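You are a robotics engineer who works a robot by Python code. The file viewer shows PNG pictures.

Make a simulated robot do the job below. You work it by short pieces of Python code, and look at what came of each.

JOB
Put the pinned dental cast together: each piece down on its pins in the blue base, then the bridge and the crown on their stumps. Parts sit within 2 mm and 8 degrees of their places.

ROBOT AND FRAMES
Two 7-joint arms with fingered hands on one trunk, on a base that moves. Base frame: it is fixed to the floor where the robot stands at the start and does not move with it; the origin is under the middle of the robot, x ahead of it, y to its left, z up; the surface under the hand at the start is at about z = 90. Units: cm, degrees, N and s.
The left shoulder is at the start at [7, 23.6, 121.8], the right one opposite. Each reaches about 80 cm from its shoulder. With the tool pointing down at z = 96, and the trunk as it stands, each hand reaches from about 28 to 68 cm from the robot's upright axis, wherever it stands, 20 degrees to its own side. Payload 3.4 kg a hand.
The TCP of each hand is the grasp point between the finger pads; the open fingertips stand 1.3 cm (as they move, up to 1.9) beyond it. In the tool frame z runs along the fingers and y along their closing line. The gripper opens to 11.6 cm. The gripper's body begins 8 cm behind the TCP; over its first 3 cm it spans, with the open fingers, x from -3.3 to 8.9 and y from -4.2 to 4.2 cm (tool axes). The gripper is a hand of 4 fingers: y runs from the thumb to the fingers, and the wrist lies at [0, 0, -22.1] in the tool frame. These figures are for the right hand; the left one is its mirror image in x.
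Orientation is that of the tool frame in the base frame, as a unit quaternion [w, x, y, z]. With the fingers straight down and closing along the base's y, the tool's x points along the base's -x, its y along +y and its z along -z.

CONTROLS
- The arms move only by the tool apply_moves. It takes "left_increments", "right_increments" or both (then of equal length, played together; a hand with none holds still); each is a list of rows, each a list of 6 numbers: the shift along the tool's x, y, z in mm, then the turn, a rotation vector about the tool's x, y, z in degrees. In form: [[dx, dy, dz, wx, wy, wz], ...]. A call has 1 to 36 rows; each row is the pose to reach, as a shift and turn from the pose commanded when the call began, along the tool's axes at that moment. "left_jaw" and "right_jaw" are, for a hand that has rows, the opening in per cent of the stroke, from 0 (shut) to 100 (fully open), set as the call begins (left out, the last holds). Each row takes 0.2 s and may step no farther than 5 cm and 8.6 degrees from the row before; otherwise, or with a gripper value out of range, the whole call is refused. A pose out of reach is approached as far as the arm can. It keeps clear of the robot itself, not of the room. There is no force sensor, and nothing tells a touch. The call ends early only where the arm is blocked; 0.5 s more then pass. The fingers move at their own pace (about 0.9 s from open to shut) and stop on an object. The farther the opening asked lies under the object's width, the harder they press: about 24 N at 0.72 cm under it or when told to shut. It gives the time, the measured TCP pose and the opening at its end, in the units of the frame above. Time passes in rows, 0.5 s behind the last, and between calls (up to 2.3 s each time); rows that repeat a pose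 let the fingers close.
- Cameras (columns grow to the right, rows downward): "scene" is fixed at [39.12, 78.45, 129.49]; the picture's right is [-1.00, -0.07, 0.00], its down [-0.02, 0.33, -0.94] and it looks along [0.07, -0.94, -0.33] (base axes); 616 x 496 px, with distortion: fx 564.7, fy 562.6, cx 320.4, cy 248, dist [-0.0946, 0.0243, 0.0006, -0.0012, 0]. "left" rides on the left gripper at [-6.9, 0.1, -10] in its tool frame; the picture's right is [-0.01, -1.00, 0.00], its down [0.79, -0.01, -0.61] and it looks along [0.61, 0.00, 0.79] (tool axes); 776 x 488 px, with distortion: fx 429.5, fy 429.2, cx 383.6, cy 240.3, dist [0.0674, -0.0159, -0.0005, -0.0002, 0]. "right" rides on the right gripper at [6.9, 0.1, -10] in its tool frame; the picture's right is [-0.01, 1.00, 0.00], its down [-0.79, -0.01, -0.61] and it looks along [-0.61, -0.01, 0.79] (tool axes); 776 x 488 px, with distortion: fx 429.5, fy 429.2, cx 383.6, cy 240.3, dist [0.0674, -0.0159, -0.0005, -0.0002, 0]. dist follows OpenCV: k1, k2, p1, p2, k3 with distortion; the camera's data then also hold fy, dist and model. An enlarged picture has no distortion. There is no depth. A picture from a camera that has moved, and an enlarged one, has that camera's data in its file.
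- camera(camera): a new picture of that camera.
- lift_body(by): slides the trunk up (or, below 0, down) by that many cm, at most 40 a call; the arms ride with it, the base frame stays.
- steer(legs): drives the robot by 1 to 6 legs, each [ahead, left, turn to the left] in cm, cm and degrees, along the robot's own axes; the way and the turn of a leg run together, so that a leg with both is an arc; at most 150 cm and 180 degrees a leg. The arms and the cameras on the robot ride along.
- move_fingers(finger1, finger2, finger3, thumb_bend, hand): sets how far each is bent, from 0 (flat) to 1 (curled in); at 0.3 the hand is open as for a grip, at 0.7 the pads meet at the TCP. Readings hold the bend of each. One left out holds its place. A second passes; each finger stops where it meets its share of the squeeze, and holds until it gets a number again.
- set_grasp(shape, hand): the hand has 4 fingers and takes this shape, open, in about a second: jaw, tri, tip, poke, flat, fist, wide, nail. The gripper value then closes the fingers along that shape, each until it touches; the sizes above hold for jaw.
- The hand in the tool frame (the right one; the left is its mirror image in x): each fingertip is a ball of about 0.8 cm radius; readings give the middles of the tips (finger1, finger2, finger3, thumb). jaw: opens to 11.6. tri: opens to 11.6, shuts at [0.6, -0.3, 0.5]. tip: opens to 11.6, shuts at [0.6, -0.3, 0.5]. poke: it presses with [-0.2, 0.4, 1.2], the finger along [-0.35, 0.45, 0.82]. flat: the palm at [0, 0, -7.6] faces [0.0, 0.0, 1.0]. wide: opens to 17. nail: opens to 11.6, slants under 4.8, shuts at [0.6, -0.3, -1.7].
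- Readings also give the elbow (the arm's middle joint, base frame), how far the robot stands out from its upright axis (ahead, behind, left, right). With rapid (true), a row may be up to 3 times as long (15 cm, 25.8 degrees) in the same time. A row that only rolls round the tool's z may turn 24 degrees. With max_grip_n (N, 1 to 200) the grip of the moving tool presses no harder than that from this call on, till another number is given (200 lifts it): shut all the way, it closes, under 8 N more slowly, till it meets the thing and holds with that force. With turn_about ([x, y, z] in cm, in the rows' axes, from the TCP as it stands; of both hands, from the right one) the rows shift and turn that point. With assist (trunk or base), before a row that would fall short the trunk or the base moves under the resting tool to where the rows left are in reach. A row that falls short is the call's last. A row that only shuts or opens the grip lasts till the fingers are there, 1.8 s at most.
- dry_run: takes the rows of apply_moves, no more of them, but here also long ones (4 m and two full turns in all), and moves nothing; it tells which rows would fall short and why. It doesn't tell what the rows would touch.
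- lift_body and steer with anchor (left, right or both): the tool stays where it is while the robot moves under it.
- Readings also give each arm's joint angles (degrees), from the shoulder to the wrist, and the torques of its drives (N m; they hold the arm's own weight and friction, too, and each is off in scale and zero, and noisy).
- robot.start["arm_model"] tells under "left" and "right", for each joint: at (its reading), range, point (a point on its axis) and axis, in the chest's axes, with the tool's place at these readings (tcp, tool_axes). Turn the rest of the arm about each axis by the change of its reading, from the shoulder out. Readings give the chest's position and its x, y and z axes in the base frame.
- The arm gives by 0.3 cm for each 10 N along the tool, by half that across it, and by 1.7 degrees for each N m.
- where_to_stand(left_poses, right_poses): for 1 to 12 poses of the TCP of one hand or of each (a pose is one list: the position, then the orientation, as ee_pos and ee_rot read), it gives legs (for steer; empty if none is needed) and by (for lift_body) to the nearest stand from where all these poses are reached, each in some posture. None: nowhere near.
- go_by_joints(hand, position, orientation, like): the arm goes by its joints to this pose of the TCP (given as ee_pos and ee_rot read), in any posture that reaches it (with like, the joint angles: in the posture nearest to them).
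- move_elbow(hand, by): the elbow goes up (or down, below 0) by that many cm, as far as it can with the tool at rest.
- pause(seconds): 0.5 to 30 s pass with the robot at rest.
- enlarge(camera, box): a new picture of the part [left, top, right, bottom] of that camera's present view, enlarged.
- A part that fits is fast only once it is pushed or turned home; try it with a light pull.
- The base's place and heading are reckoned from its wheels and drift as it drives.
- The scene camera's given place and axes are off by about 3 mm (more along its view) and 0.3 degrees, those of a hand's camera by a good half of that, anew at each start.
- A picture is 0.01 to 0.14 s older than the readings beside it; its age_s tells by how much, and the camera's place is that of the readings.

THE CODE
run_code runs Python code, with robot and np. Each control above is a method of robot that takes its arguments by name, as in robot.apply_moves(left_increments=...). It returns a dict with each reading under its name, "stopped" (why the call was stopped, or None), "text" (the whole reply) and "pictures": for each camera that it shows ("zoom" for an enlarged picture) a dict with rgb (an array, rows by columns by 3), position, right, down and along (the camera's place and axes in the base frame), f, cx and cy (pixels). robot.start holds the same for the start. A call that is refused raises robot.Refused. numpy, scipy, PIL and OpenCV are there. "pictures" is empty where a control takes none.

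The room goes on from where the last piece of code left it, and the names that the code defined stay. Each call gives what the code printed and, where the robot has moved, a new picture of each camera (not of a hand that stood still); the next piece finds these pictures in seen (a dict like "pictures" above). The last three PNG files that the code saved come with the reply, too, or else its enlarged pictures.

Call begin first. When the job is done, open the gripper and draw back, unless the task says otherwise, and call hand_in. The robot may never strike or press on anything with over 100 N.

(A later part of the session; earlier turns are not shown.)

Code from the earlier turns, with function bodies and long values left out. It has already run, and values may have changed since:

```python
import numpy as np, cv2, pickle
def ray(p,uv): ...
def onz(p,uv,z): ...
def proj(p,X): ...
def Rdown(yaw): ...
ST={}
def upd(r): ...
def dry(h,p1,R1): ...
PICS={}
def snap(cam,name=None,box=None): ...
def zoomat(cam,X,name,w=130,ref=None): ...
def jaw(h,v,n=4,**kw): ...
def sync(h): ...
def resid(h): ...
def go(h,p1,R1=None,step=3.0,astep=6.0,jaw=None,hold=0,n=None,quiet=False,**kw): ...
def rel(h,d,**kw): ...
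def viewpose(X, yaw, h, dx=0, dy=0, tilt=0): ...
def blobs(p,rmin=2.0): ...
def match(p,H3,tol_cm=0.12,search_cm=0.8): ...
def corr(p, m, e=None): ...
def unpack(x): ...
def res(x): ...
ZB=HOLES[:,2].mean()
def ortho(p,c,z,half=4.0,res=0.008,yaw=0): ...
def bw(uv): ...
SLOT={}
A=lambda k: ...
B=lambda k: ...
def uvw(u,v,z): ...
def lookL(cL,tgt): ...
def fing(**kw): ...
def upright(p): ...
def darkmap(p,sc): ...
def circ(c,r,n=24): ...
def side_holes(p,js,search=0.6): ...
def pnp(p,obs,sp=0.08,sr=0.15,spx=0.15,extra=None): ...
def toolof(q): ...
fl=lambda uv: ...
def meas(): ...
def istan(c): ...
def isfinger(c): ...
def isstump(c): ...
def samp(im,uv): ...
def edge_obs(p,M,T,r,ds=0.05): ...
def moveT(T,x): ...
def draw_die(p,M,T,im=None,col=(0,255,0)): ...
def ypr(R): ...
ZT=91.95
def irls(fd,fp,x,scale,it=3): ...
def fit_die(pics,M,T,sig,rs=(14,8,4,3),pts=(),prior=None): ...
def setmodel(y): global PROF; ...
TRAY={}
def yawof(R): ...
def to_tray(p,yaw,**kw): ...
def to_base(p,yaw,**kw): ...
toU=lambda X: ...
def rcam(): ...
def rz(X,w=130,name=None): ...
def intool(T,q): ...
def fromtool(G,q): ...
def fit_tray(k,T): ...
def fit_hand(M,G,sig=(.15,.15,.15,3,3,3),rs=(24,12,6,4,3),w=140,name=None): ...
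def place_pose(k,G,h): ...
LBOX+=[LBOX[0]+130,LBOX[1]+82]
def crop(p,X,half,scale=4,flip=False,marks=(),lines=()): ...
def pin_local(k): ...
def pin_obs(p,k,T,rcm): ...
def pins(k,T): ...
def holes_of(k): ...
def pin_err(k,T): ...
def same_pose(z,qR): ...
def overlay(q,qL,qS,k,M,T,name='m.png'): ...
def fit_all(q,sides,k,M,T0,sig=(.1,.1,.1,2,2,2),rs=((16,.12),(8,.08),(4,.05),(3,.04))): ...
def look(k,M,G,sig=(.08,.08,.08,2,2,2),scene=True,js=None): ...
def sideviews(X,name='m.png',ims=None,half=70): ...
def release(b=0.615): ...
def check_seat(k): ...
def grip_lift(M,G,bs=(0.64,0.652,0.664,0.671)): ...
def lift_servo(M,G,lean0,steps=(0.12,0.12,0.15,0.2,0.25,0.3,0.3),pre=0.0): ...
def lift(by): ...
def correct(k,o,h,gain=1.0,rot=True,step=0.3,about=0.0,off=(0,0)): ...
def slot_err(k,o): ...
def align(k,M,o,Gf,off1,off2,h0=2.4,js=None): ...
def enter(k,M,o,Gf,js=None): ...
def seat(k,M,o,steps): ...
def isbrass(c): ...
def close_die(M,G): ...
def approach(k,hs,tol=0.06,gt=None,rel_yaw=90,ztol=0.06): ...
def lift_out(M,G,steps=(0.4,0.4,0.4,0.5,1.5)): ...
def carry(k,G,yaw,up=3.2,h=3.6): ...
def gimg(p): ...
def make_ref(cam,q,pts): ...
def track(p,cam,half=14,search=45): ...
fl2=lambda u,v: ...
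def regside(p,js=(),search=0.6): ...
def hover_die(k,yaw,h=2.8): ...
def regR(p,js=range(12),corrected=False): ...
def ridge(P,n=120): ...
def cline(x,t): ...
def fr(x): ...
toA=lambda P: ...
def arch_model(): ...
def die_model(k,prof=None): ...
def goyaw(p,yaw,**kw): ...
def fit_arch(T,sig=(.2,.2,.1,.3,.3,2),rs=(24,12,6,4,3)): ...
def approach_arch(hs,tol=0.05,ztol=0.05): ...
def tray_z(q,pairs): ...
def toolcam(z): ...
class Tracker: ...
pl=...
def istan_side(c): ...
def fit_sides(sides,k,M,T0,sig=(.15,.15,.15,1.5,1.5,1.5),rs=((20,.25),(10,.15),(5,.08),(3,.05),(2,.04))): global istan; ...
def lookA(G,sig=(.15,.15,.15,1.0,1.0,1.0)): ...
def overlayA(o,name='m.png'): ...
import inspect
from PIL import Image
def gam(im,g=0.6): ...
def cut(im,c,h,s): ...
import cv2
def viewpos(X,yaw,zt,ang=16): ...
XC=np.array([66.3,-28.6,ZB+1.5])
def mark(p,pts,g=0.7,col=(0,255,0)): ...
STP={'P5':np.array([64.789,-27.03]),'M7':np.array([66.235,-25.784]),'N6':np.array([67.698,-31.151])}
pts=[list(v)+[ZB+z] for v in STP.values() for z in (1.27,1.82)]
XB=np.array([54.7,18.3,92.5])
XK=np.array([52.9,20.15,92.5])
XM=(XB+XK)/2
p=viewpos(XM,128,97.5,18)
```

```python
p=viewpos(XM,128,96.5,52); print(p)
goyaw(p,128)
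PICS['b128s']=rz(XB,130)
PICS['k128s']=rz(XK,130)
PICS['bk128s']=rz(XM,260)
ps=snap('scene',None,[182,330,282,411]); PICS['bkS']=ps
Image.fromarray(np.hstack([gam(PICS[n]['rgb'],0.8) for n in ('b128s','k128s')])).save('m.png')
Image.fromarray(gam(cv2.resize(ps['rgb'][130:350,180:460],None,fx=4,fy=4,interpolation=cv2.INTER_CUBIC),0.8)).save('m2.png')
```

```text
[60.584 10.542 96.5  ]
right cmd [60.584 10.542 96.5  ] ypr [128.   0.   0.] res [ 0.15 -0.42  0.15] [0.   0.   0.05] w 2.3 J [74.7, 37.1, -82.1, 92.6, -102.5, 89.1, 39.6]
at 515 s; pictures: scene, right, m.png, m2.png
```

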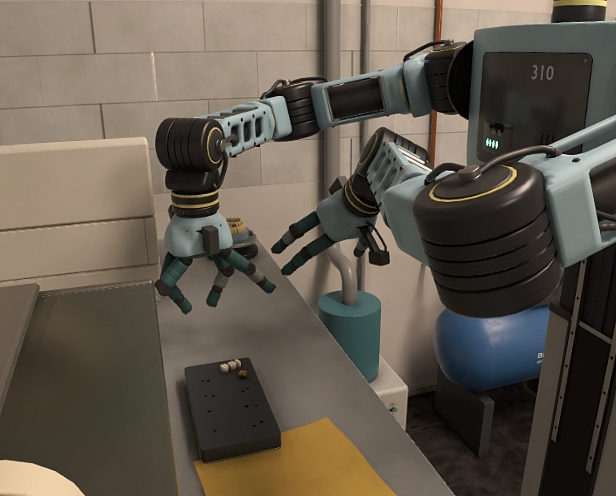

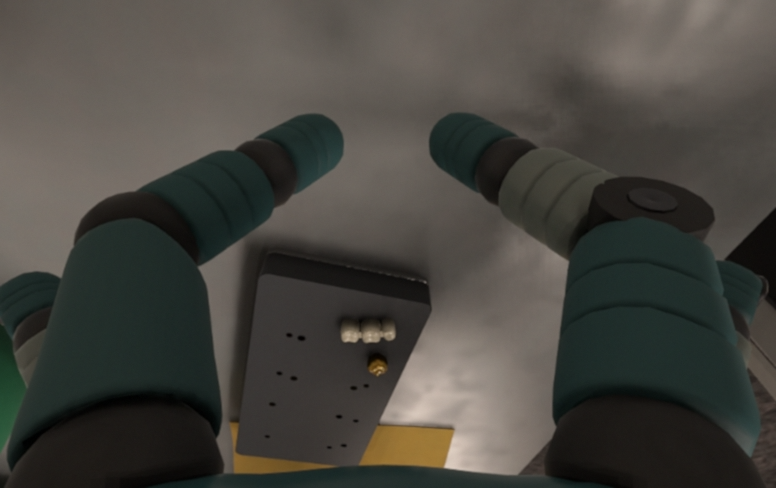

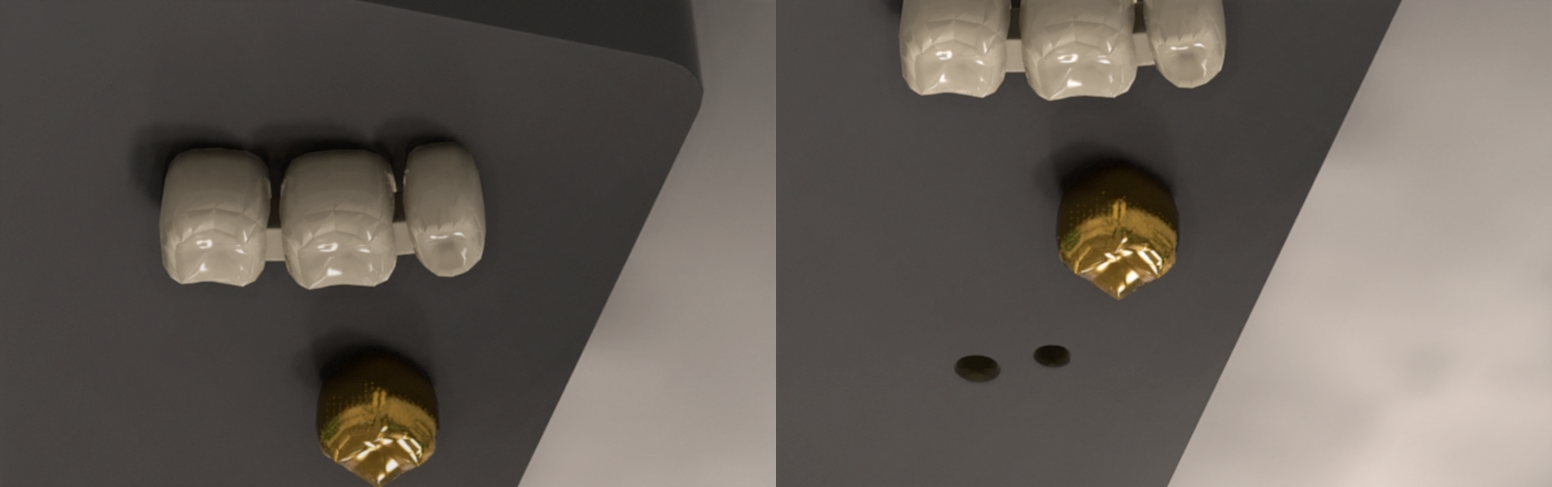

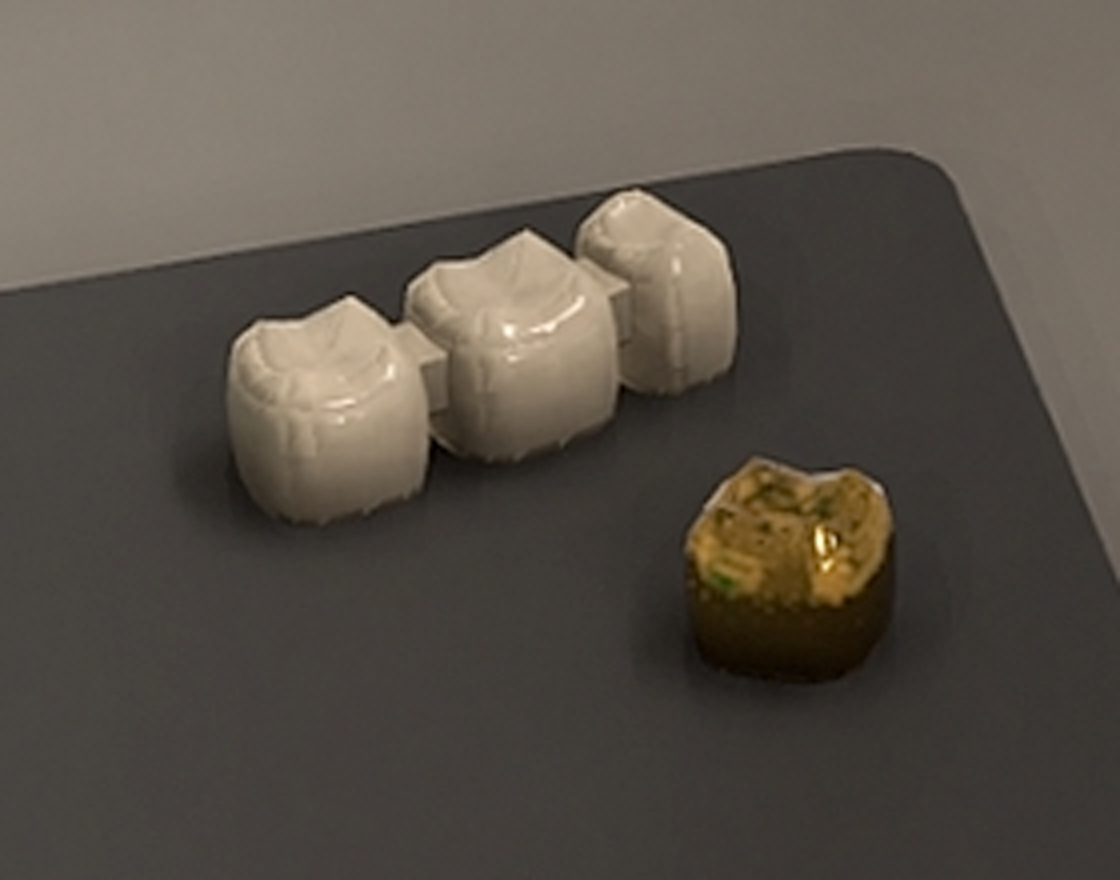

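```python
def shots(tag,yaw,zt,ang,X=XM):
    p=viewpos(X,yaw,zt,ang); print(tag,p,toU(p))
    goyaw(p,yaw,quiet=True)
    PICS['b'+tag]=rz(XB,130); PICS['k'+tag]=rz(XK,130); PICS['bk'+tag]=rz(XM,260)
rel('right',[0,0,2],quiet=True)
shots('173',173,98,17)
shots('173s',173,98,50)
shots('218s',218,99,48)
shots('218',218,97.5,17)
def cc(p,X,h=150):
    c=np.array(proj(p,X)).ravel(); im=cv2.copyMakeBorder(p['rgb'],400,400,400,400,cv2.BORDER_CONSTANT)
    x,y=int(c[0])+400,int(c[1])+400
    return im[y-h:y+h,x-h:x+h]
r1=np.hstack([cc(PICS['b'+t],XB,240) for t in ('173','173s','218s','218')])
r2=np.hstack([cv2.resize(cc(PICS['k'+t],XK,120),None,fx=2,fy=2,interpolation=cv2.INTER_CUBIC) for t in ('173','173s','218s','218')])
Image.fromarray(gam(np.vstack([r1,r2]),0.75)).save('m.png')
```

```text
173 [51.655 19.488 98.   ] [55.159 -2.34  98.   ]
173s [65.286 17.815 98.   ] [67.041 -9.228 98.   ]
218s [62.803 26.259 99.   ] [68.07  -0.486 99.   ]
218 [51.977 17.8   97.5  ] [54.793 -4.019 97.5  ]
at 523 s; pictures: scene, right, m.png
```

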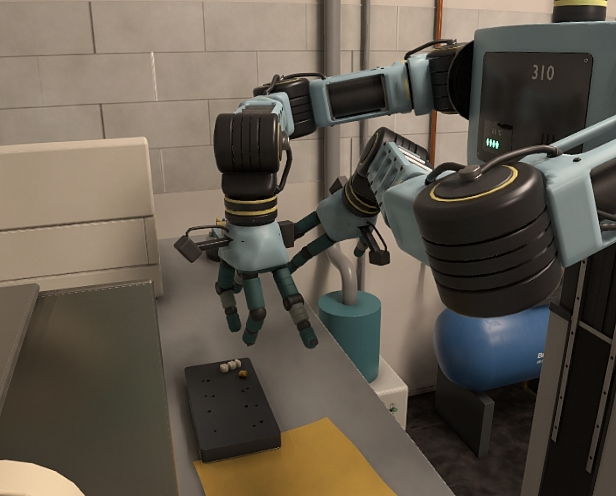

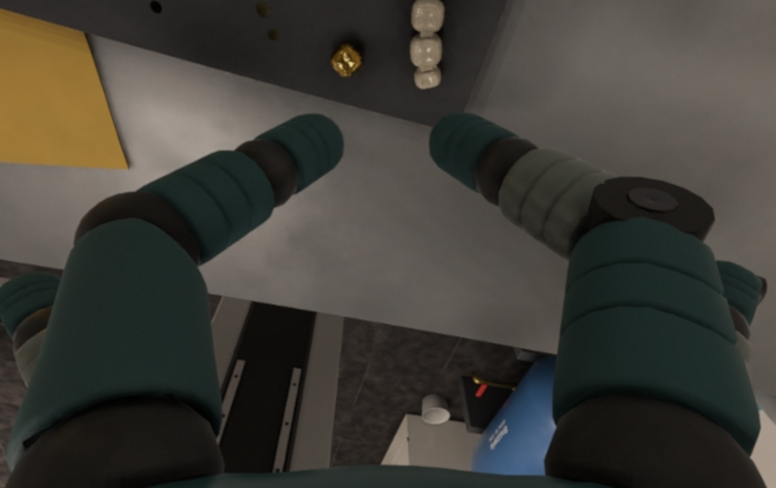

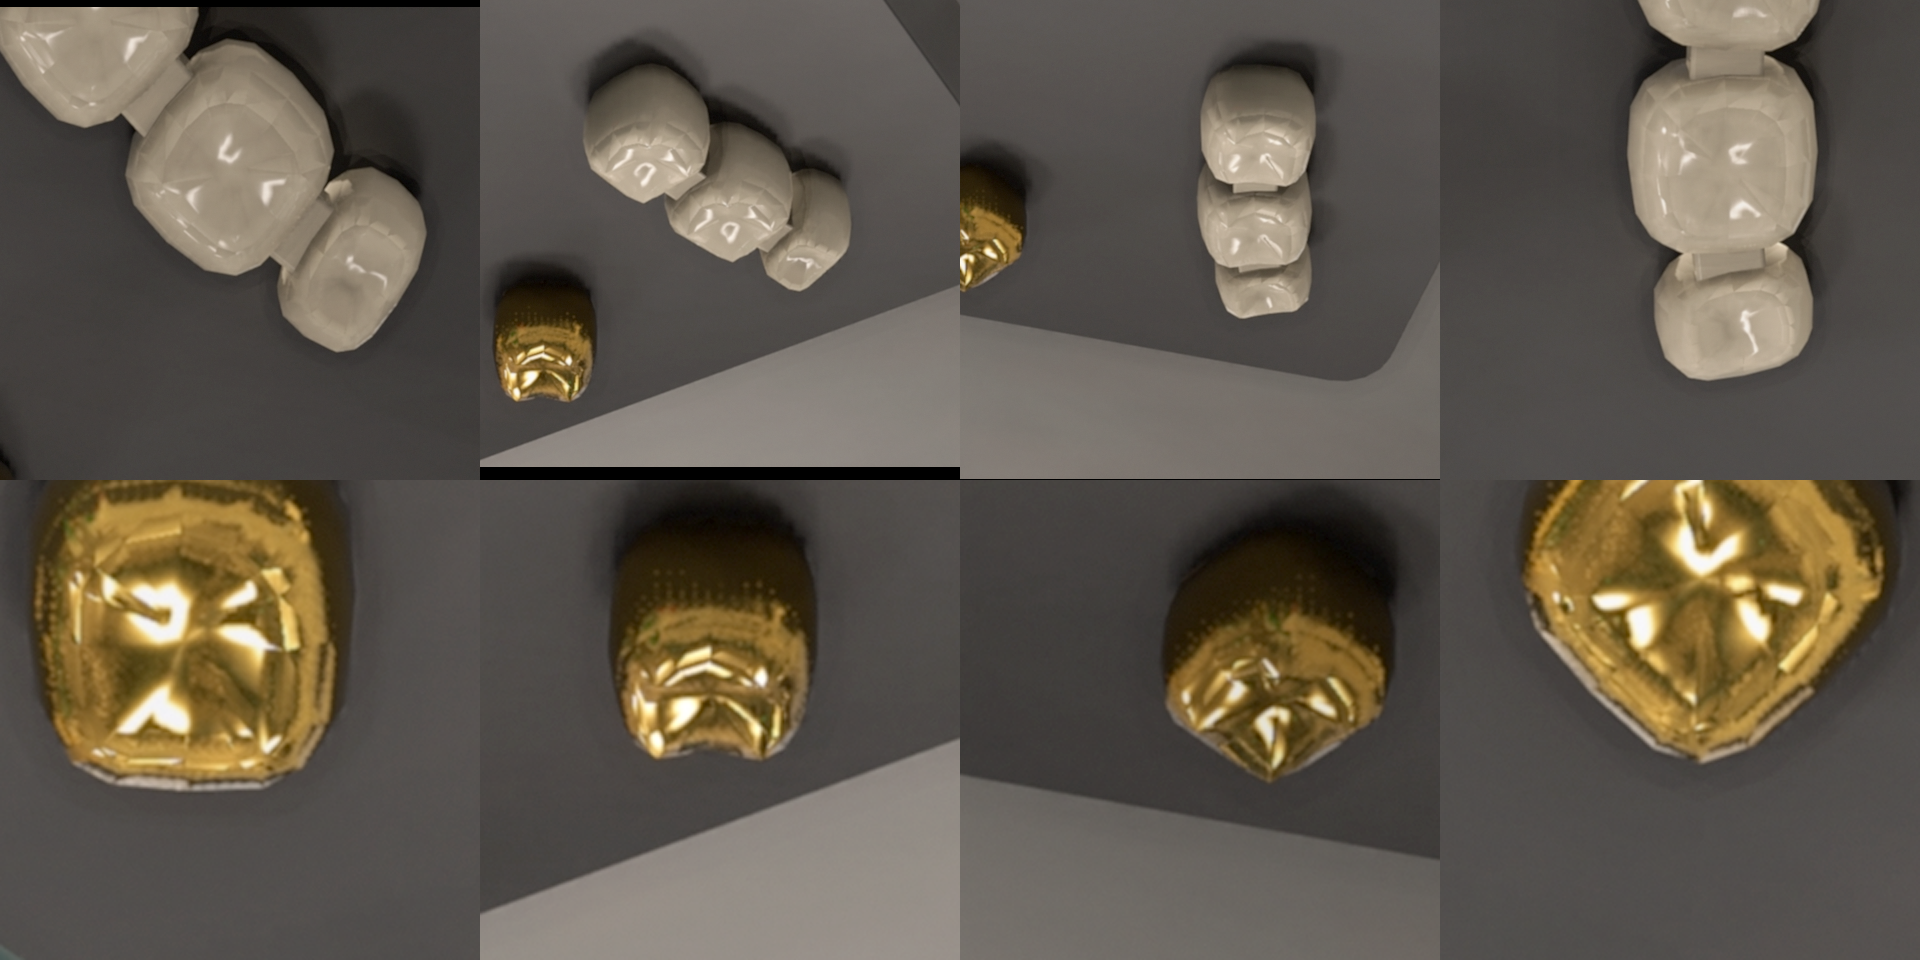

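```python
shots('263',263,97.5,17,X=XK)
shots('263s',263,99,45,X=XK)
goyaw(viewpos(XM,200,99,17),200,quiet=True)
shots('83',83,97.5,17,X=XK)
r2=np.hstack([cv2.resize(cc(PICS['k'+t],XK,160),None,fx=1.5,fy=1.5,interpolation=cv2.INTER_CUBIC) for t in ('173','263','263s','83')])
Image.fromarray(gam(r2,0.7)).save('m.png')
for n in ('k173','b218','bkS'): print({k:(v if k!='rgb' else v.shape) for k,v in PICS[n].items()})
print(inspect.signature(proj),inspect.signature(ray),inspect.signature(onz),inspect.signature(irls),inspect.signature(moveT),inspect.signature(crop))
```

```text
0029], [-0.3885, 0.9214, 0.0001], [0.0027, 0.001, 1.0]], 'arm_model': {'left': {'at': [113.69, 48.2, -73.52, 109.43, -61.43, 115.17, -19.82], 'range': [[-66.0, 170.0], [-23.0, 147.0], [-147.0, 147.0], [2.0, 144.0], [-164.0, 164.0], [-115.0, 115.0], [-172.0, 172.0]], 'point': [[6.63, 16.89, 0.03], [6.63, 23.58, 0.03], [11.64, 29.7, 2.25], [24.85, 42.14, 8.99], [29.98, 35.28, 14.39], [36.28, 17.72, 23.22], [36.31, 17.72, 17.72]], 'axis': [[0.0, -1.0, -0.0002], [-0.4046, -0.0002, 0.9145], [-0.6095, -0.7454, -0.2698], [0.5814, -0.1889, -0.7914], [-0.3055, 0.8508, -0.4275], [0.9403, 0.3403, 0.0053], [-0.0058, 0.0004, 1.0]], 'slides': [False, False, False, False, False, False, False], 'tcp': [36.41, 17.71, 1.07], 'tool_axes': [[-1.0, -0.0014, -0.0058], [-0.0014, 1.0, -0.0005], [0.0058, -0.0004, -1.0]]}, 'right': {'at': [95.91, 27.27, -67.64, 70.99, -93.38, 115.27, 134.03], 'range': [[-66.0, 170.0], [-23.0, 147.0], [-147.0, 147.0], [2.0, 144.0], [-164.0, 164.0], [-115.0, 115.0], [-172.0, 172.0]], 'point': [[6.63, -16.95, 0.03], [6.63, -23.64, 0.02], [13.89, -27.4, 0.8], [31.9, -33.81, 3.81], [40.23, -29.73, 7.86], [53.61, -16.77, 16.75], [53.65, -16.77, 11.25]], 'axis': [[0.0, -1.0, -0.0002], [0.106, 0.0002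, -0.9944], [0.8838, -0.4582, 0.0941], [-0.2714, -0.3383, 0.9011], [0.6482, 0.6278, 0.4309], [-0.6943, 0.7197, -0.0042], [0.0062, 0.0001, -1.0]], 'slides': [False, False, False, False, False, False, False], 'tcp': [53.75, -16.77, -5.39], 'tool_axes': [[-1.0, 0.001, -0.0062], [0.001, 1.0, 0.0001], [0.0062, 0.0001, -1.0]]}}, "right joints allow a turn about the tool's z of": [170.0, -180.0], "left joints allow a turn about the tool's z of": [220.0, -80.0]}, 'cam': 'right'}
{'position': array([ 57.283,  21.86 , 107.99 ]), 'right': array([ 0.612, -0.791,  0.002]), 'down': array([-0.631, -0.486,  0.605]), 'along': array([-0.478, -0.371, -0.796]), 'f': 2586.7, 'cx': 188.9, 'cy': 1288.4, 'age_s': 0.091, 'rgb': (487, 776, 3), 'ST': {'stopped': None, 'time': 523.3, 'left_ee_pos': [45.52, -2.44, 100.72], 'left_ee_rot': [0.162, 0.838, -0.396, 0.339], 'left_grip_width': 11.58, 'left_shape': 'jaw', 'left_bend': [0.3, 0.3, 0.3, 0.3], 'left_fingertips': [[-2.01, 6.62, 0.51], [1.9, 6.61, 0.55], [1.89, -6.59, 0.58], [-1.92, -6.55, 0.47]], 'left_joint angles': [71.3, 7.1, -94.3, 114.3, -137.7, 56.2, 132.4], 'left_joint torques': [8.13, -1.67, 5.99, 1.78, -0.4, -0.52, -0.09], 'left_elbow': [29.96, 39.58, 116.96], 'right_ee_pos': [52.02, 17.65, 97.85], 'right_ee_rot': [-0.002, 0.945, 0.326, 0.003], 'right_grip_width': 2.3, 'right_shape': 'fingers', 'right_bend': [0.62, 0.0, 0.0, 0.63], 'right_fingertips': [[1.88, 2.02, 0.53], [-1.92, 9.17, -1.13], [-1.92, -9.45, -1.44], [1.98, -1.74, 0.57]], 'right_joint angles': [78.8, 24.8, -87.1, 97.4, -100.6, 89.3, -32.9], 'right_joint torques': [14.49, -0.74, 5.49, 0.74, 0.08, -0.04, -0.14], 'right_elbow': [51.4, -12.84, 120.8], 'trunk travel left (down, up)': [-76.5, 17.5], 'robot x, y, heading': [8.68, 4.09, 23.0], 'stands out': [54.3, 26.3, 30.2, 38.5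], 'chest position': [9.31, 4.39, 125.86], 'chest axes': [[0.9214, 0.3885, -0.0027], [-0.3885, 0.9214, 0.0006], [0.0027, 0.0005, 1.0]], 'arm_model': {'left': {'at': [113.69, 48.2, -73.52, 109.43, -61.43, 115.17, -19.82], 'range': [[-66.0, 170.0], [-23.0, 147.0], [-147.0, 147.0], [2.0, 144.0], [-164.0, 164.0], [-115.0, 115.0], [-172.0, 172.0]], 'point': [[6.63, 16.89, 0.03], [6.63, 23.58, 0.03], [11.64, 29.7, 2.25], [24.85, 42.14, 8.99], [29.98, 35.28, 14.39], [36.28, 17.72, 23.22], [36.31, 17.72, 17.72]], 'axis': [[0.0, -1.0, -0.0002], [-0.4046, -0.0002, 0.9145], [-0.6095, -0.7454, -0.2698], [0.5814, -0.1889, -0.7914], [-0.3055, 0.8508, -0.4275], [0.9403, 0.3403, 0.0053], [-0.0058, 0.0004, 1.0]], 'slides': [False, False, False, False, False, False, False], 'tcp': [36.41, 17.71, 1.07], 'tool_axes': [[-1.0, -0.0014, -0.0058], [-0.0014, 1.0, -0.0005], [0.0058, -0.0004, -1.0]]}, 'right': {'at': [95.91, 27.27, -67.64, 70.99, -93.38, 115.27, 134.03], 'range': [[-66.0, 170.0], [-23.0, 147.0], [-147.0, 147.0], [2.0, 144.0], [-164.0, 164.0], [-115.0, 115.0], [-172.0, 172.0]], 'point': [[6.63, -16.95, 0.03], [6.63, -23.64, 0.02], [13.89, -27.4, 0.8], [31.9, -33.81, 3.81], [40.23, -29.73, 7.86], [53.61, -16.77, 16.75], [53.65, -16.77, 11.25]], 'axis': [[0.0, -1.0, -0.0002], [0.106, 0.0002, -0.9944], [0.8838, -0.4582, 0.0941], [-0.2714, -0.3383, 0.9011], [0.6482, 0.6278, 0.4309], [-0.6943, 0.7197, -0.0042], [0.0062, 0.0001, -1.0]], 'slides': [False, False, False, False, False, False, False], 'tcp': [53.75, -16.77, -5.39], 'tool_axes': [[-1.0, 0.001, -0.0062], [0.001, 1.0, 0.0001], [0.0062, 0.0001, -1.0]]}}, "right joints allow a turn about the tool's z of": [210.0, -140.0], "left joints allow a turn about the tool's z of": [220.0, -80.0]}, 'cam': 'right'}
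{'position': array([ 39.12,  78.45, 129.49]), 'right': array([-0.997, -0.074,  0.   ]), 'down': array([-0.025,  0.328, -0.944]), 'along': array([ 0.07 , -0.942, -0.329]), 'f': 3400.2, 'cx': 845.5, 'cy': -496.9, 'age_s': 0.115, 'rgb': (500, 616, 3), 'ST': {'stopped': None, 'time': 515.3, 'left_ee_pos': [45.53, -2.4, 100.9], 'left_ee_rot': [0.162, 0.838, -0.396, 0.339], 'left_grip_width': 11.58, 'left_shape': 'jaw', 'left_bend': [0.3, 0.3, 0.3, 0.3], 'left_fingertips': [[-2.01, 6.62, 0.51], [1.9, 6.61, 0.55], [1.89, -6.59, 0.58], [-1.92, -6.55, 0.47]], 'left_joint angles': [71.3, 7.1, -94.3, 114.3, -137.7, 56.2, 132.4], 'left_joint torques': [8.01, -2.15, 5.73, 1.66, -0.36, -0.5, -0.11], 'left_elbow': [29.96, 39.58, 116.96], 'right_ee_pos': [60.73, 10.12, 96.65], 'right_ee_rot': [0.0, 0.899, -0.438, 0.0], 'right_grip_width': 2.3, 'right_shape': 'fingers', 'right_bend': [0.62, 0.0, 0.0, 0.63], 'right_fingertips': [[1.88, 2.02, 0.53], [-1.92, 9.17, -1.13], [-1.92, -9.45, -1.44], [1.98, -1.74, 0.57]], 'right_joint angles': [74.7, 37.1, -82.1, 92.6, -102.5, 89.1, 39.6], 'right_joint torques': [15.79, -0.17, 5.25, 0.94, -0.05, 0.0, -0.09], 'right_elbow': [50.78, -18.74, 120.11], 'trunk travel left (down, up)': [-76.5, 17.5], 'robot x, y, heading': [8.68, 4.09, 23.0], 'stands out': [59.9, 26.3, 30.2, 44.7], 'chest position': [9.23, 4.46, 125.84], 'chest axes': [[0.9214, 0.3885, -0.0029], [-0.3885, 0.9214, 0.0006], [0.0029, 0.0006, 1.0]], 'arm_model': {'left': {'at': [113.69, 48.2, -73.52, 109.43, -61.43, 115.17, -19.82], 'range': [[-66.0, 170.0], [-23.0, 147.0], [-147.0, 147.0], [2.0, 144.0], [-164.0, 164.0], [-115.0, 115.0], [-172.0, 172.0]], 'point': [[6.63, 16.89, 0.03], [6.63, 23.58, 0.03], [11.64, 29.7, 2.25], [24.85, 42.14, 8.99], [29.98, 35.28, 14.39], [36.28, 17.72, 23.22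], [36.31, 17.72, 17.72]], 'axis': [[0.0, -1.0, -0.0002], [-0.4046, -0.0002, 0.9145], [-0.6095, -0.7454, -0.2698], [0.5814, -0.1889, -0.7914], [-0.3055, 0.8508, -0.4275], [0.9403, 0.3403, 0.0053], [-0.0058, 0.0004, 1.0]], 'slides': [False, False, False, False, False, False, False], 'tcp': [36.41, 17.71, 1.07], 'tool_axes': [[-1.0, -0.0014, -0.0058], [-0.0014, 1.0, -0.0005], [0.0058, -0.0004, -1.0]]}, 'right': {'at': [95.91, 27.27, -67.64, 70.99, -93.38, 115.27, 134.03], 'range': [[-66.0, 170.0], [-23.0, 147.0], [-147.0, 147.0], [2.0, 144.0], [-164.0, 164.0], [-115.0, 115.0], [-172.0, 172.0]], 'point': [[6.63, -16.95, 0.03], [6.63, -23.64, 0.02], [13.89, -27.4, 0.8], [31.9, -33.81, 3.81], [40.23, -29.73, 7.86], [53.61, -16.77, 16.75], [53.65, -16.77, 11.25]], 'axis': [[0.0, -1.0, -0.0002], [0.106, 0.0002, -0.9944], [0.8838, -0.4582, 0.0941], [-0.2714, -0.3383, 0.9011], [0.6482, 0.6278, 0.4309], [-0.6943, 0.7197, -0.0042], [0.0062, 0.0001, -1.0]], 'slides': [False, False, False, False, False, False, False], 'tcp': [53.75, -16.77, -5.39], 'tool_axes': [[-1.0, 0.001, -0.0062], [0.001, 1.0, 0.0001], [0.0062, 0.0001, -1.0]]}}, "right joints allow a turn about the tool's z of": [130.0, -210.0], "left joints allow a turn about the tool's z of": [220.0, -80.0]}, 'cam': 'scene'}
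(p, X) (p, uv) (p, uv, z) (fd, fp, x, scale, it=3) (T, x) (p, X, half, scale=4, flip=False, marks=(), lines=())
at 534 s; pictures: scene, right, m.png
```

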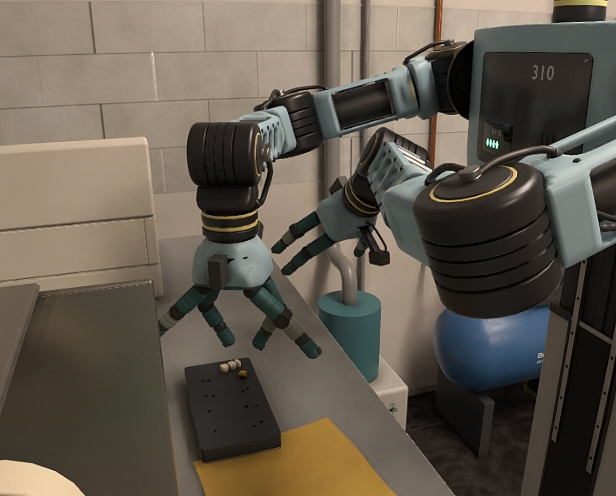

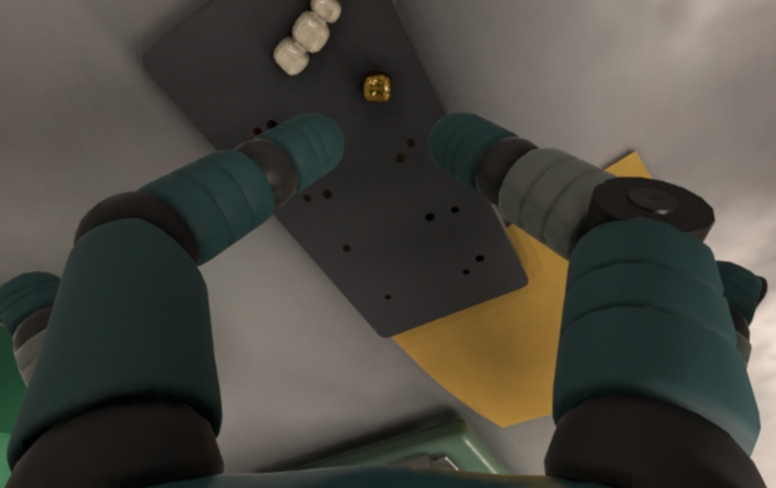

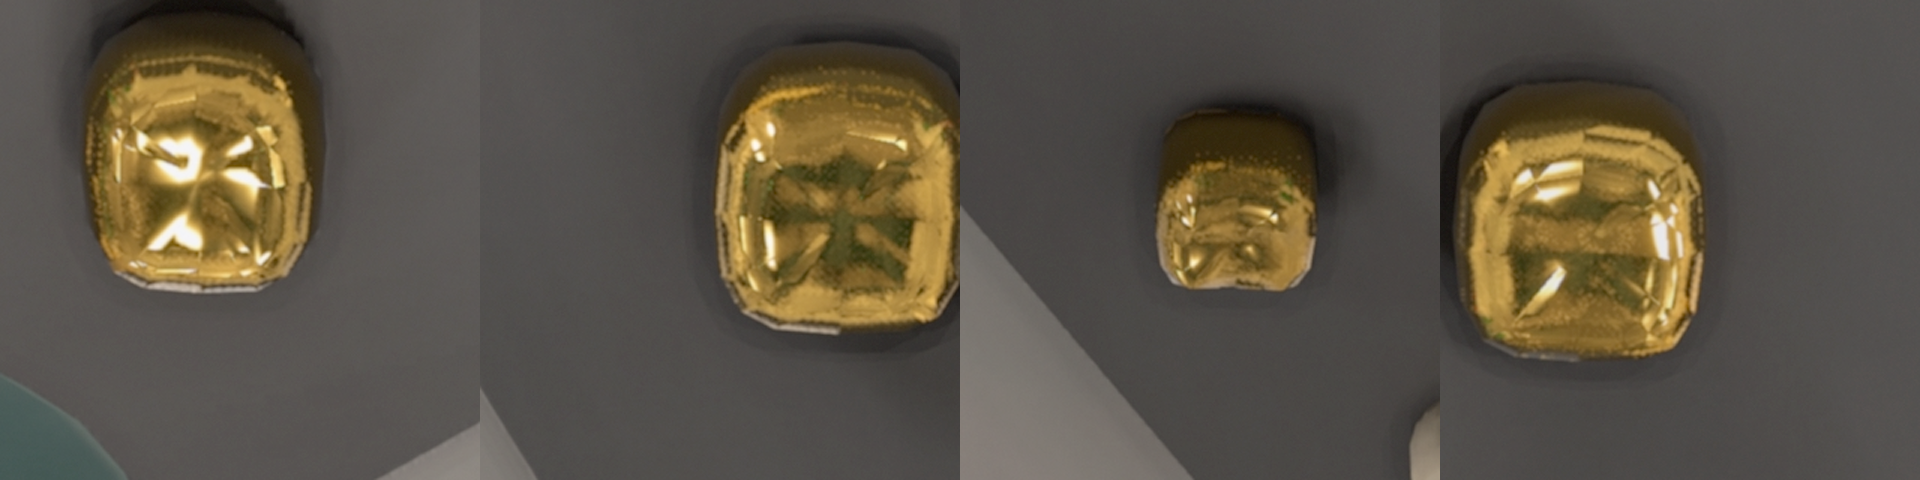

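```python
from scipy.optimize import least_squares
from scipy import ndimage as ndi
def pj(p,X):
    D=np.asarray(X)-p['position']; z=D@p['along']
    return np.stack([p['cx']+p['f']*(D@p['right'])/z, p['cy']+p['f']*(D@p['down'])/z],-1)
print(pj(PICS['k173'],XK),proj(PICS['k173'],XK))
def fieldK(im):
    f=cv2.GaussianBlur(im.astype(np.float32),(0,0),1.0)
    return np.maximum((f[...,0]-f[...,2])/(f.sum(-1)/3+8), (f.mean(-1)-85)/100)
def contourK(p,X,thr=0.33,up=3):
    F=cv2.resize(fieldK(p['rgb']),None,fx=up,fy=up,interpolation=cv2.INTER_LINEAR)
    m=ndi.binary_fill_holes(F>thr); m=ndi.binary_opening(m,iterations=2)
    L,n=ndi.label(m); c=(pj(p,X)+0.5)*up
    d=ndi.distance_transform_edt(L==0,return_distances=False,return_indices=True); yy,xx=int(np.clip(c[1],0,L.shape[0]-1)),int(np.clip(c[0],0,L.shape[1]-1))
    l=L[d[0][yy,xx],d[1][yy,xx]]
    cs,_=cv2.findContours((L==l).astype(np.uint8),cv2.RETR_EXTERNAL,cv2.CHAIN_APPROX_NONE)
    return (max(cs,key=len)[:,0,:]+0.5)/up-0.5
def contourB(p,X,up=2):
    f=cv2.GaussianBlur(p['rgb'].astype(np.float32),(0,0),0.8)
    F=cv2.resize(np.maximum((f[...,0]-f[...,2])-9,(f.mean(-1)-80)/4),None,fx=up,fy=up,interpolation=cv2.INTER_LINEAR)
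    m=ndi.binary_fill_holes(F>0); m=ndi.binary_opening(m,iterations=2)
    L,n=ndi.label(m); c=(pj(p,X)+0.5)*up; yy,xx=int(np.clip(c[1],0,L.shape[0]-1)),int(np.clip(c[0],0,L.shape[1]-1))
    l=L[yy,xx]
    cs,_=cv2.findContours((L==l).astype(np.uint8),cv2.RETR_EXTERNAL,cv2.CHAIN_APPROX_NONE)
    return (max(cs,key=len)[:,0,:]+0.5)/up-0.5
KT=['128','128s','173','173s','218s','218','263','263s','83']
BT=['128','128s','173','173s','218s','218','263s']
CK={t:contourK(PICS['k'+t],XK) for t in KT}
CB={t:contourB(PICS['b'+t],XB) for t in BT}
def showc(p,C,h,out=300,extra=()):
    c=C.mean(0); s=out/(2*h)
    Aff=np.array([[s,0,out/2-s*c[0]],[0,s,out/2-s*c[1]]])
    im=cv2.warpAffine(gam(p['rgb'],0.7),Aff,(out,out),flags=cv2.INTER_CUBIC)
    for q in (C@Aff[:,:2].T+Aff[:,2])[::2]:
        if 0<=q[0]<out-1 and 0<=q[1]<out-1: im[int(round(q[1])),int(round(q[0]))]=(0,255,0)
    for Hh in extra: cv2.polylines(im,[np.round((Hh@Aff[:,:2].T+Aff[:,2])*16).astype(np.int32)],True,(255,0,255),1,cv2.LINE_AA,4)
    return im
r1=[showc(PICS['k'+t],CK[t],130,210) for t in KT]
r2=[showc(PICS['b'+t],CB[t],270,270) for t in BT]
Image.fromarray(np.vstack([np.hstack(r1),np.hstack(r2)])).save('m.png')
```

```text
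[404.952 251.651] [404.952 251.651]
at 534 s; pictures: m.png
```

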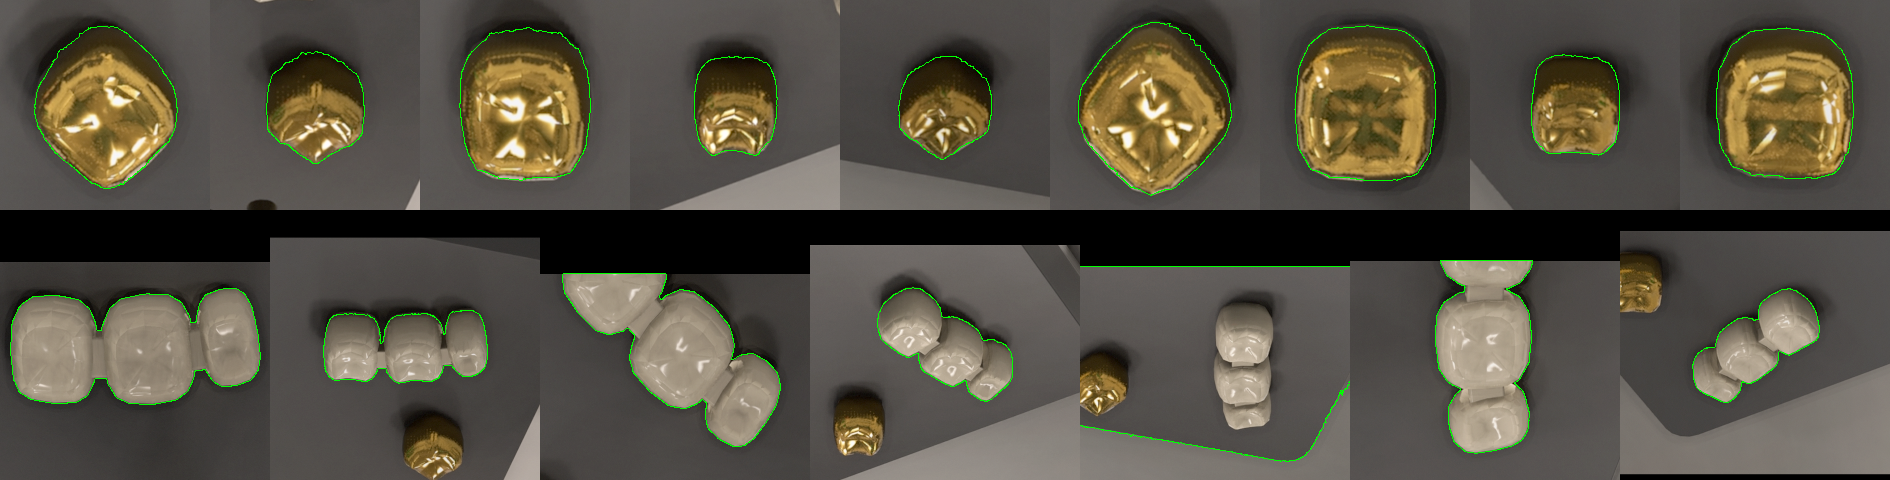

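```python
CB['218s']=contourB(PICS['b218s'],XB+np.array([0,0,0.0])+0.2*PICS['b218s']['right'])
TH=np.radians(np.arange(0,360,15.0))
ZR=np.array([0,0.12,0.3,0.5,0.65,0.76])
def tooth(bl,md,n,S,cusp,H,pre=False):
    c,s=np.cos(TH),np.sin(TH); r=(abs(c)**n+abs(s)**n)**(-1/n)
    V=[np.stack([bl*sc*r*c,md*sc*r*s,np.full_like(c,z)],1) for z,sc in zip(ZR,S)]
    if pre: V.append(np.array([[bl*cusp*1.1,0,H],[-bl*cusp*1.1,0,H],[bl*cusp*1.1,0.01,H],[-bl*cusp*1.1,0.01,H]]))
    else: V.append(np.array([[i*bl*cusp,j*md*cusp,H] for i in(1,-1) for j in(1,-1)]))
    return np.vstack(V)
def rot2(a): 
    a=np.radians(a); return np.array([[np.cos(a),-np.sin(a),0],[np.sin(a),np.cos(a),0],[0,0,1]])
DIRS=np.stack([np.cos(np.radians(np.arange(0,360,5.))),np.sin(np.radians(np.arange(0,360,5.)))],1)
def sdist(P2,C):
    # signed distance of points C to the convex hull of P2
    idx=cv2.convexHull(P2.astype(np.float32),returnPoints=False)[:,0]; Hh=P2[idx]
    E=np.roll(Hh,-1,0)-Hh; Ln=np.linalg.norm(E,axis=1); ok=Ln>1e-6; Hh,E,Ln=Hh[ok],E[ok],Ln[ok]
    Nn=np.stack([E[:,1],-E[:,0]],1)/Ln[:,None]
    if ((Hh-Hh.mean(0))*Nn).sum()<0: Nn=-Nn
    return (C@Nn.T-(Hh*Nn).sum(1)).max(1)
def hull2(P2): return P2[cv2.convexHull(P2.astype(np.float32),returnPoints=False)[:,0]]
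def inb(p,C,m=3): 
    h,w=p['rgb'].shape[:2]; return C[(C[:,0]>m)&(C[:,1]>m)&(C[:,0]<w-1-m)&(C[:,1]<h-1-m)]
def kmodel(x): return tooth(x[4],x[5],x[6],[x[7],x[8],1.0,x[9],x[10],x[11]],x[12],x[13])@rot2(x[3]).T+x[:3]
def resK(x):
    V=kmodel(x); r=[]
    for i,t in enumerate(KT):
        p=PICS['k'+t]; o3=x[14+3*i:17+3*i]; sc=np.dot(XK-p['position'],p['along'])/p['f']
        C=CK[t][::max(1,len(CK[t])//90)]
        r.append(sdist(pj(p,V+o3),C)*sc/0.008); r.append(o3/0.12)
    return np.concatenate(r)
x0=np.r_[52.9,20.1,ZT,83,0.45,0.45,3,0.85,0.95,0.98,0.9,0.8,0.55,0.85,np.zeros(3*len(KT))]
sK=least_squares(resK,x0,loss='soft_l1',x_scale=np.r_[[0.05]*3,2,0.02,0.02,0.3,[0.03]*7,[0.05]*(3*len(KT))]); xK=sK.x
print('crown',np.round(xK[:14],3),np.sqrt(np.mean(sK.fun**2))*0.008); print(np.round(xK[14:].reshape(-1,3),2))
def bunits(x):
    # frame: origin pontic, x buccal, y along
    S=[x[4],x[5],1.0,x[6],x[7],x[8]]
    U=[tooth(x[11],x[12],x[13],S,x[9],x[10]),
       tooth(x[14],x[15],x[13],S,x[9],x[10])@rot2(x[16]).T+[x[17],x[18],0],
       tooth(x[19],x[20],x[21],S,x[9],x[22],pre=True)@rot2(x[23]).T+[x[24],x[25],0]]
    return U
def resB(x):
    U=[u@rot2(x[3]).T+x[:3] for u in bunits(x)]; r=[]
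    for i,t in enumerate(BT):
        p=PICS['b'+t]; o3=x[26+3*i:29+3*i]; sc=np.dot(XB-p['position'],p['along'])/p['f']
        C=inb(p,CB[t]); C=C[::max(1,len(C)//160)]
        r.append(np.min([sdist(pj(p,u+o3),C) for u in U],0)*sc/0.008); r.append(o3/0.12)
    return np.concatenate(r)
RS=rot2(SLOT['M6']['a']); d7=RS.T@(SLOT['M7']['c']-SLOT['M6']['c']); d5=RS.T@(SLOT['P5']['c']-SLOT['M6']['c']); print('slot rel',d7,SLOT['M7']['a']-SLOT['M6']['a'],d5,SLOT['P5']['a']-SLOT['M6']['a'])
x0=np.r_[54.75,18.3,ZT,131,0.85,0.95,0.98,0.9,0.8,0.55,0.85, 0.5,0.47,3, 0.5,0.45,-7.9,d7[0],d7[1], 0.42,0.3,2.6,0.85,7.2,d5[0],d5[1],np.zeros(3*len(BT))]
sB=least_squares(resB,x0,loss='soft_l1',f_scale=2,x_scale='jac',max_nfev=30); sB=least_squares(resB,sB.x,loss='cauchy',x_scale='jac',max_nfev=30); xB=sB.x
print('bridge',np.round(xB[:26],3),np.median(abs(sB.fun))*0.008); print(np.round(xB[26:].reshape(-1,3),2))
r1=[showc(PICS['k'+t],CK[t],130,210,[hull2(pj(PICS['k'+t],kmodel(xK)+xK[14+3*i:17+3*i]))]) for i,t in enumerate(KT)]
r2=[showc(PICS['b'+t],CB[t],270,270,[hull2(pj(PICS['b'+t],u@rot2(xB[3]).T+xB[:3]+xB[26+3*i:29+3*i])) for u in bunits(xB)]) for i,t in enumerate(BT)]
Image.fromarray(np.vstack([np.hstack(r1),np.hstack(r2)])).save('m.png')
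```

```text
code110:5: RuntimeWarning: overflow encountered in power
  c,s=np.cos(TH),np.sin(TH); r=(abs(c)**n+abs(s)**n)**(-1/n)
code110:5: RuntimeWarning: divide by zero encountered in power
  c,s=np.cos(TH),np.sin(TH); r=(abs(c)**n+abs(s)**n)**(-1/n)
code110:6: RuntimeWarning: invalid value encountered in multiply
  V=[np.stack([bl*sc*r*c,md*sc*r*s,np.full_like(c,z)],1) for z,sc in zip(ZR,S)]
code110:23: RuntimeWarning: invalid value encountered in matmul
  def kmodel(x): return tooth(x[4],x[5],x[6],[x[7],x[8],1.0,x[9],x[10],x[11]],x[12],x[13])@rot2(x[3]).T+x[:3]
code110:18: RuntimeWarning: Mean of empty slice.
  if ((Hh-Hh.mean(0))*Nn).sum()<0: Nn=-Nn
numpy/_core/_methods.py:136: RuntimeWarning: invalid value encountered in divide
  ret = um.true_divide(
Traceback (most recent call last):
  File "code110", line 32, in <module>
    sK=least_squares(resK,x0,loss='soft_l1',x_scale=np.r_[[0.05]*3,2,0.02,0.02,0.3,[0.03]*7,[0.05]*(3*len(KT))]); xK=sK.x
  File "code110", line 29, in resK
    r.append(sdist(pj(p,V+o3),C)*sc/0.008); r.append(o3/0.12)
             ~~~~~^^^^^^^^^^^^^^
  File "code110", line 19, in sdist
    return (C@Nn.T-(Hh*Nn).sum(1)).max(1)
           ~~~~~~~~~~~~~~~~~~~~~~~~~~~^^^
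ValueError: zero-size array to reduction operation maximum which has no identity
at 534 s; pictures: none, as the robot has not moved
```

```python
def gn(f,x0,sig,it=15,c=2.0,xp=None,eps=1e-3,lam=0.0):
    x=np.array(x0,float); sig=np.array(sig,float); xp=x.copy() if xp is None else np.array(xp,float)
    for k_ in range(it):
        r=f(x); cc_=c*(4 if k_<it//3 else 2 if k_<2*it//3 else 1)
        w=1/(1+(r/cc_)**2)
        J=np.stack([(f(x+eps*10*sig[i]*np.eye(len(x))[i])-r)/(eps*10) for i in range(len(x))],1)
        Hm=J.T@(J*w[:,None])+np.eye(len(x)); g=J.T@(w*r)+(x-xp)/sig
        d=-np.linalg.solve(Hm+lam*np.eye(len(x)),g); m=abs(d).max()
        if m>1: d/=m
        x=x+d*sig
    return x,f(x),np.sqrt(np.diag(np.linalg.inv(Hm)))*sig
def resK(x):
    V=kmodel(x); r=[]
    for i,t in enumerate(KT):
        p=PICS['k'+t]; o3=x[14+3*i:17+3*i]; sc=np.dot(XK-p['position'],p['along'])/p['f']
        C=CK[t][::max(1,len(CK[t])//90)]
        r.append(sdist(pj(p,V+o3),C)*sc/0.008)
    return np.concatenate(r)
x0=np.r_[52.9,20.1,ZT,83,0.45,0.45,3,0.85,0.95,0.98,0.9,0.8,0.55,0.85,np.zeros(3*len(KT))]
xK,r,sd=gn(resK,x0,np.r_[0.3,0.3,0.03,10,0.1,0.1,0.5,[0.08]*7,[0.12]*(3*len(KT))],it=21)
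print('crown',np.round(xK[:14],3),np.median(abs(r))*0.008); print(np.round(sd[:14],3)); print(np.round(xK[14:].reshape(-1,3),2).tolist())
def bunits(x):
    S=[x[4],x[5],1.0,x[6],x[7],x[8]]
    U=[tooth(x[11],x[12],x[13],S,x[9],x[10]),
       tooth(x[14],x[15],x[13],S,x[9],x[10])@rot2(x[16]).T+[x[17],x[18],0],
       tooth(x[19],x[20],x[21],S,x[9],x[22],pre=True)@rot2(x[23]).T+[x[24],x[25],0]]
    return U
def resB(x):
    U=[u@rot2(x[3]).T+x[:3] for u in bunits(x)]; r=[]
    for i,t in enumerate(BT):
        p=PICS['b'+t]; o3=x[26+3*i:29+3*i]; sc=np.dot(XB-p['position'],p['along'])/p['f']
        C=inb(p,CB[t]); C=C[::max(1,len(C)//160)]
        r.append(np.min([sdist(pj(p,u+o3),C) for u in U],0)*sc/0.008)
    return np.concatenate(r)
RS=rot2(SLOT['M6']['a']); d7=RS.T@(SLOT['M7']['c']-SLOT['M6']['c']); d5=RS.T@(SLOT['P5']['c']-SLOT['M6']['c']); print('slot rel',d7,SLOT['M7']['a']-SLOT['M6']['a'],d5,SLOT['P5']['a']-SLOT['M6']['a'])
x0=np.r_[54.75,18.3,ZT,131,0.85,0.95,0.98,0.9,0.8,0.55,0.85, 0.5,0.47,3, 0.5,0.45,-7.9,d7[0],d7[1], 0.42,0.3,2.6,0.85,7.2,d5[0],d5[1],np.zeros(3*len(BT))]
sg=np.r_[0.3,0.3,0.03,8,[0.08]*7,0.08,0.08,0.5,0.08,0.08,4,0.1,0.1,0.08,0.08,0.5,0.08,4,0.1,0.1,[0.12]*(3*len(BT))]
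xB,r,sd=gn(resB,x0,sg,it=21)
print('bridge',np.round(xB[:26],3),np.median(abs(r))*0.008); print(np.round(xB[26:].reshape(-1,3),2).tolist())
r1=[showc(PICS['k'+t],CK[t],130,210,[hull2(pj(PICS['k'+t],kmodel(xK)+xK[14+3*i:17+3*i]))]) for i,t in enumerate(KT)]
r2=[showc(PICS['b'+t],CB[t],270,270,[hull2(pj(PICS['b'+t],u@rot2(xB[3]).T+xB[:3]+xB[26+3*i:29+3*i])) for u in bunits(xB)]) for i,t in enumerate(BT)]
Image.fromarray(np.vstack([np.hstack(r1),np.hstack(r2)])).save('m.png')
```

```text
crown [53.204 20.215 91.93  80.886  0.475  0.49   3.233  0.915  0.963  1.002  0.934  0.679  0.599  0.819] 0.004806701031197959
[0.037 0.031 0.027 0.184 0.002 0.002 0.031 0.003 0.003 0.003 0.004 0.013 0.012 0.007]
[[-0.08, -0.01, -0.04], [-0.03, 0.07, 0.07], [0.02, 0.05, 0.05], [0.13, -0.08, 0.07], [-0.02, -0.29, -0.14], [0.08, 0.13, -0.03], [0.16, -0.01, -0.05], [-0.07, 0.08, 0.06], [0.09, -0.08, -0.11]]
slot rel [-0.071 -1.029  0.   ] -7.8815544062676395 [-0.054  0.88   0.   ] 7.234203950074942
bridge [ 55.228  18.366  91.945 132.421   0.877   0.964   0.986   0.915   0.595   0.481   0.845   0.537   0.511   3.12    0.524   0.482  -8.12   -0.08   -1.033
   0.469   0.327   3.064   0.91    6.857  -0.051   0.875] 0.005925234418025785
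[[-0.22, -0.13, -0.08], [-0.16, -0.07, 0.11], [-0.15, -0.05, -0.05], [0.01, -0.19, 0.1], [0.1, -0.19, 0.17], [-0.1, -0.03, -0.16], [-0.23, -0.01, 0.1]]
at 534 s; pictures: m.png
```

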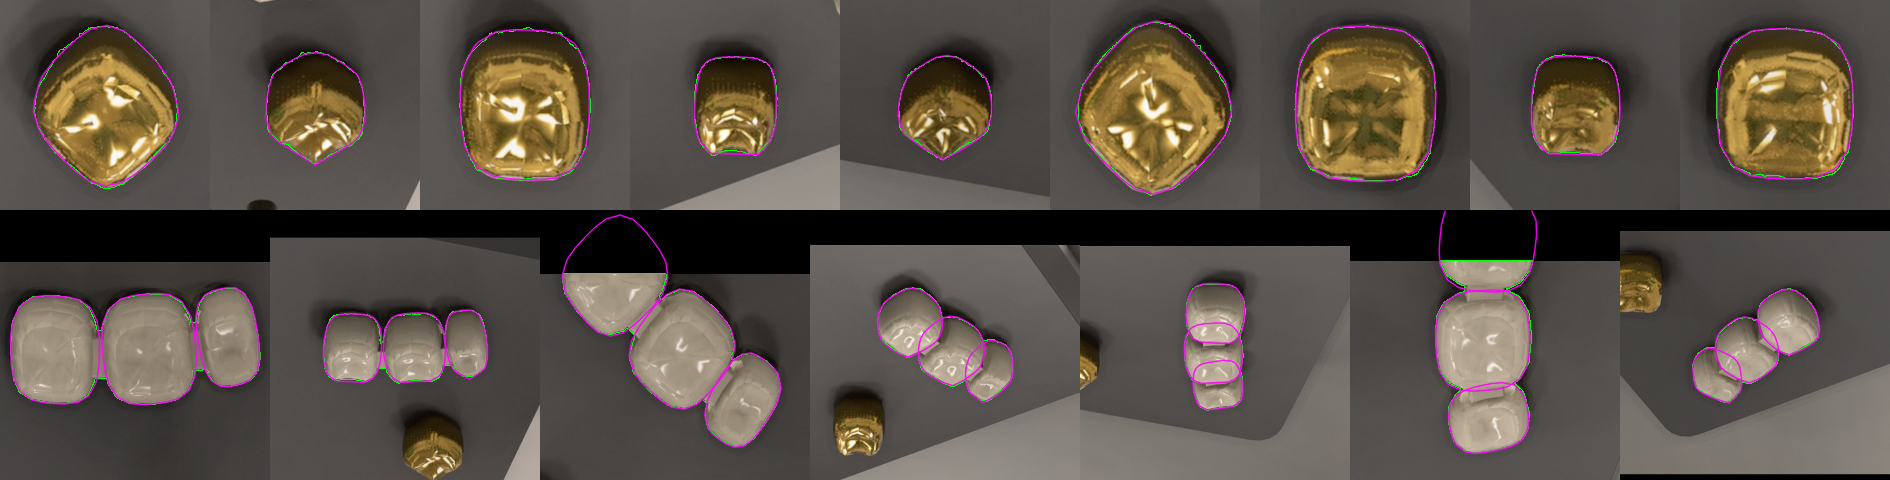

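```python
print({k:{kk:np.round(vv,2) for kk,vv in v.items() if kk in('c','a')} for k,v in TRAY.items()})
pl=snap('left',None,LBOX); print(pl['position'],pl['along'],pl['down'])
rel('right',[0,0,6],quiet=True)
to_base(np.array([59.5,-20,106.0]),130)
r=robot.set_grasp(shape='nail',hand='right'); upd(r)
print(ST['right_fingertips'],ST['right_grip_width'],ST['right_bend'],ST['right_shape'])
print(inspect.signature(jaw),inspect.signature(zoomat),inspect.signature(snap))
```

```text
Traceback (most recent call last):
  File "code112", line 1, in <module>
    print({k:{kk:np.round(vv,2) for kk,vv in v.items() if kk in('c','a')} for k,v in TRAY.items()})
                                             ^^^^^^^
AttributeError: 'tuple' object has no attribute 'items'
at 534 s; pictures: none, as the robot has not moved
```

```python
print(TRAY)
pl=snap('left',None,LBOX); print(pl['position'],pl['along'],pl['down'])
rel('right',[0,0,6],quiet=True)
to_base(np.array([59.5,-20,106.0]),130)
r=robot.set_grasp(shape='nail',hand='right'); upd(r)
print(ST['right_fingertips'],ST['right_grip_width'],ST['right_bend'],ST['right_shape'])
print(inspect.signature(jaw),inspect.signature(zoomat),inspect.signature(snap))
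```

```text
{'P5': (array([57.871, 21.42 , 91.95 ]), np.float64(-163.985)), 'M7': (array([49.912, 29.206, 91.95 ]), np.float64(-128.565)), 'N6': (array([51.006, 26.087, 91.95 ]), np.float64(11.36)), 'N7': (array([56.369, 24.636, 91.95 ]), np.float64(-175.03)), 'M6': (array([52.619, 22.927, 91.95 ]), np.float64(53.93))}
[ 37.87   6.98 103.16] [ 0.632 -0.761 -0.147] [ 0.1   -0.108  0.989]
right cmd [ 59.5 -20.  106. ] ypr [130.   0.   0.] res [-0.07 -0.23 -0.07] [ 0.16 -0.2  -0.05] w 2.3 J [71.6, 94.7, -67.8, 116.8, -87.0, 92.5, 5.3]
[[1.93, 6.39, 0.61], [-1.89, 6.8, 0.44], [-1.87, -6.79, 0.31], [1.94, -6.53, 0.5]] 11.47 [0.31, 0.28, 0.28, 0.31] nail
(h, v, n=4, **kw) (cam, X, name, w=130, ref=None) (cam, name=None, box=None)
at 544 s; pictures: scene, right, 1209_zoom.png
```

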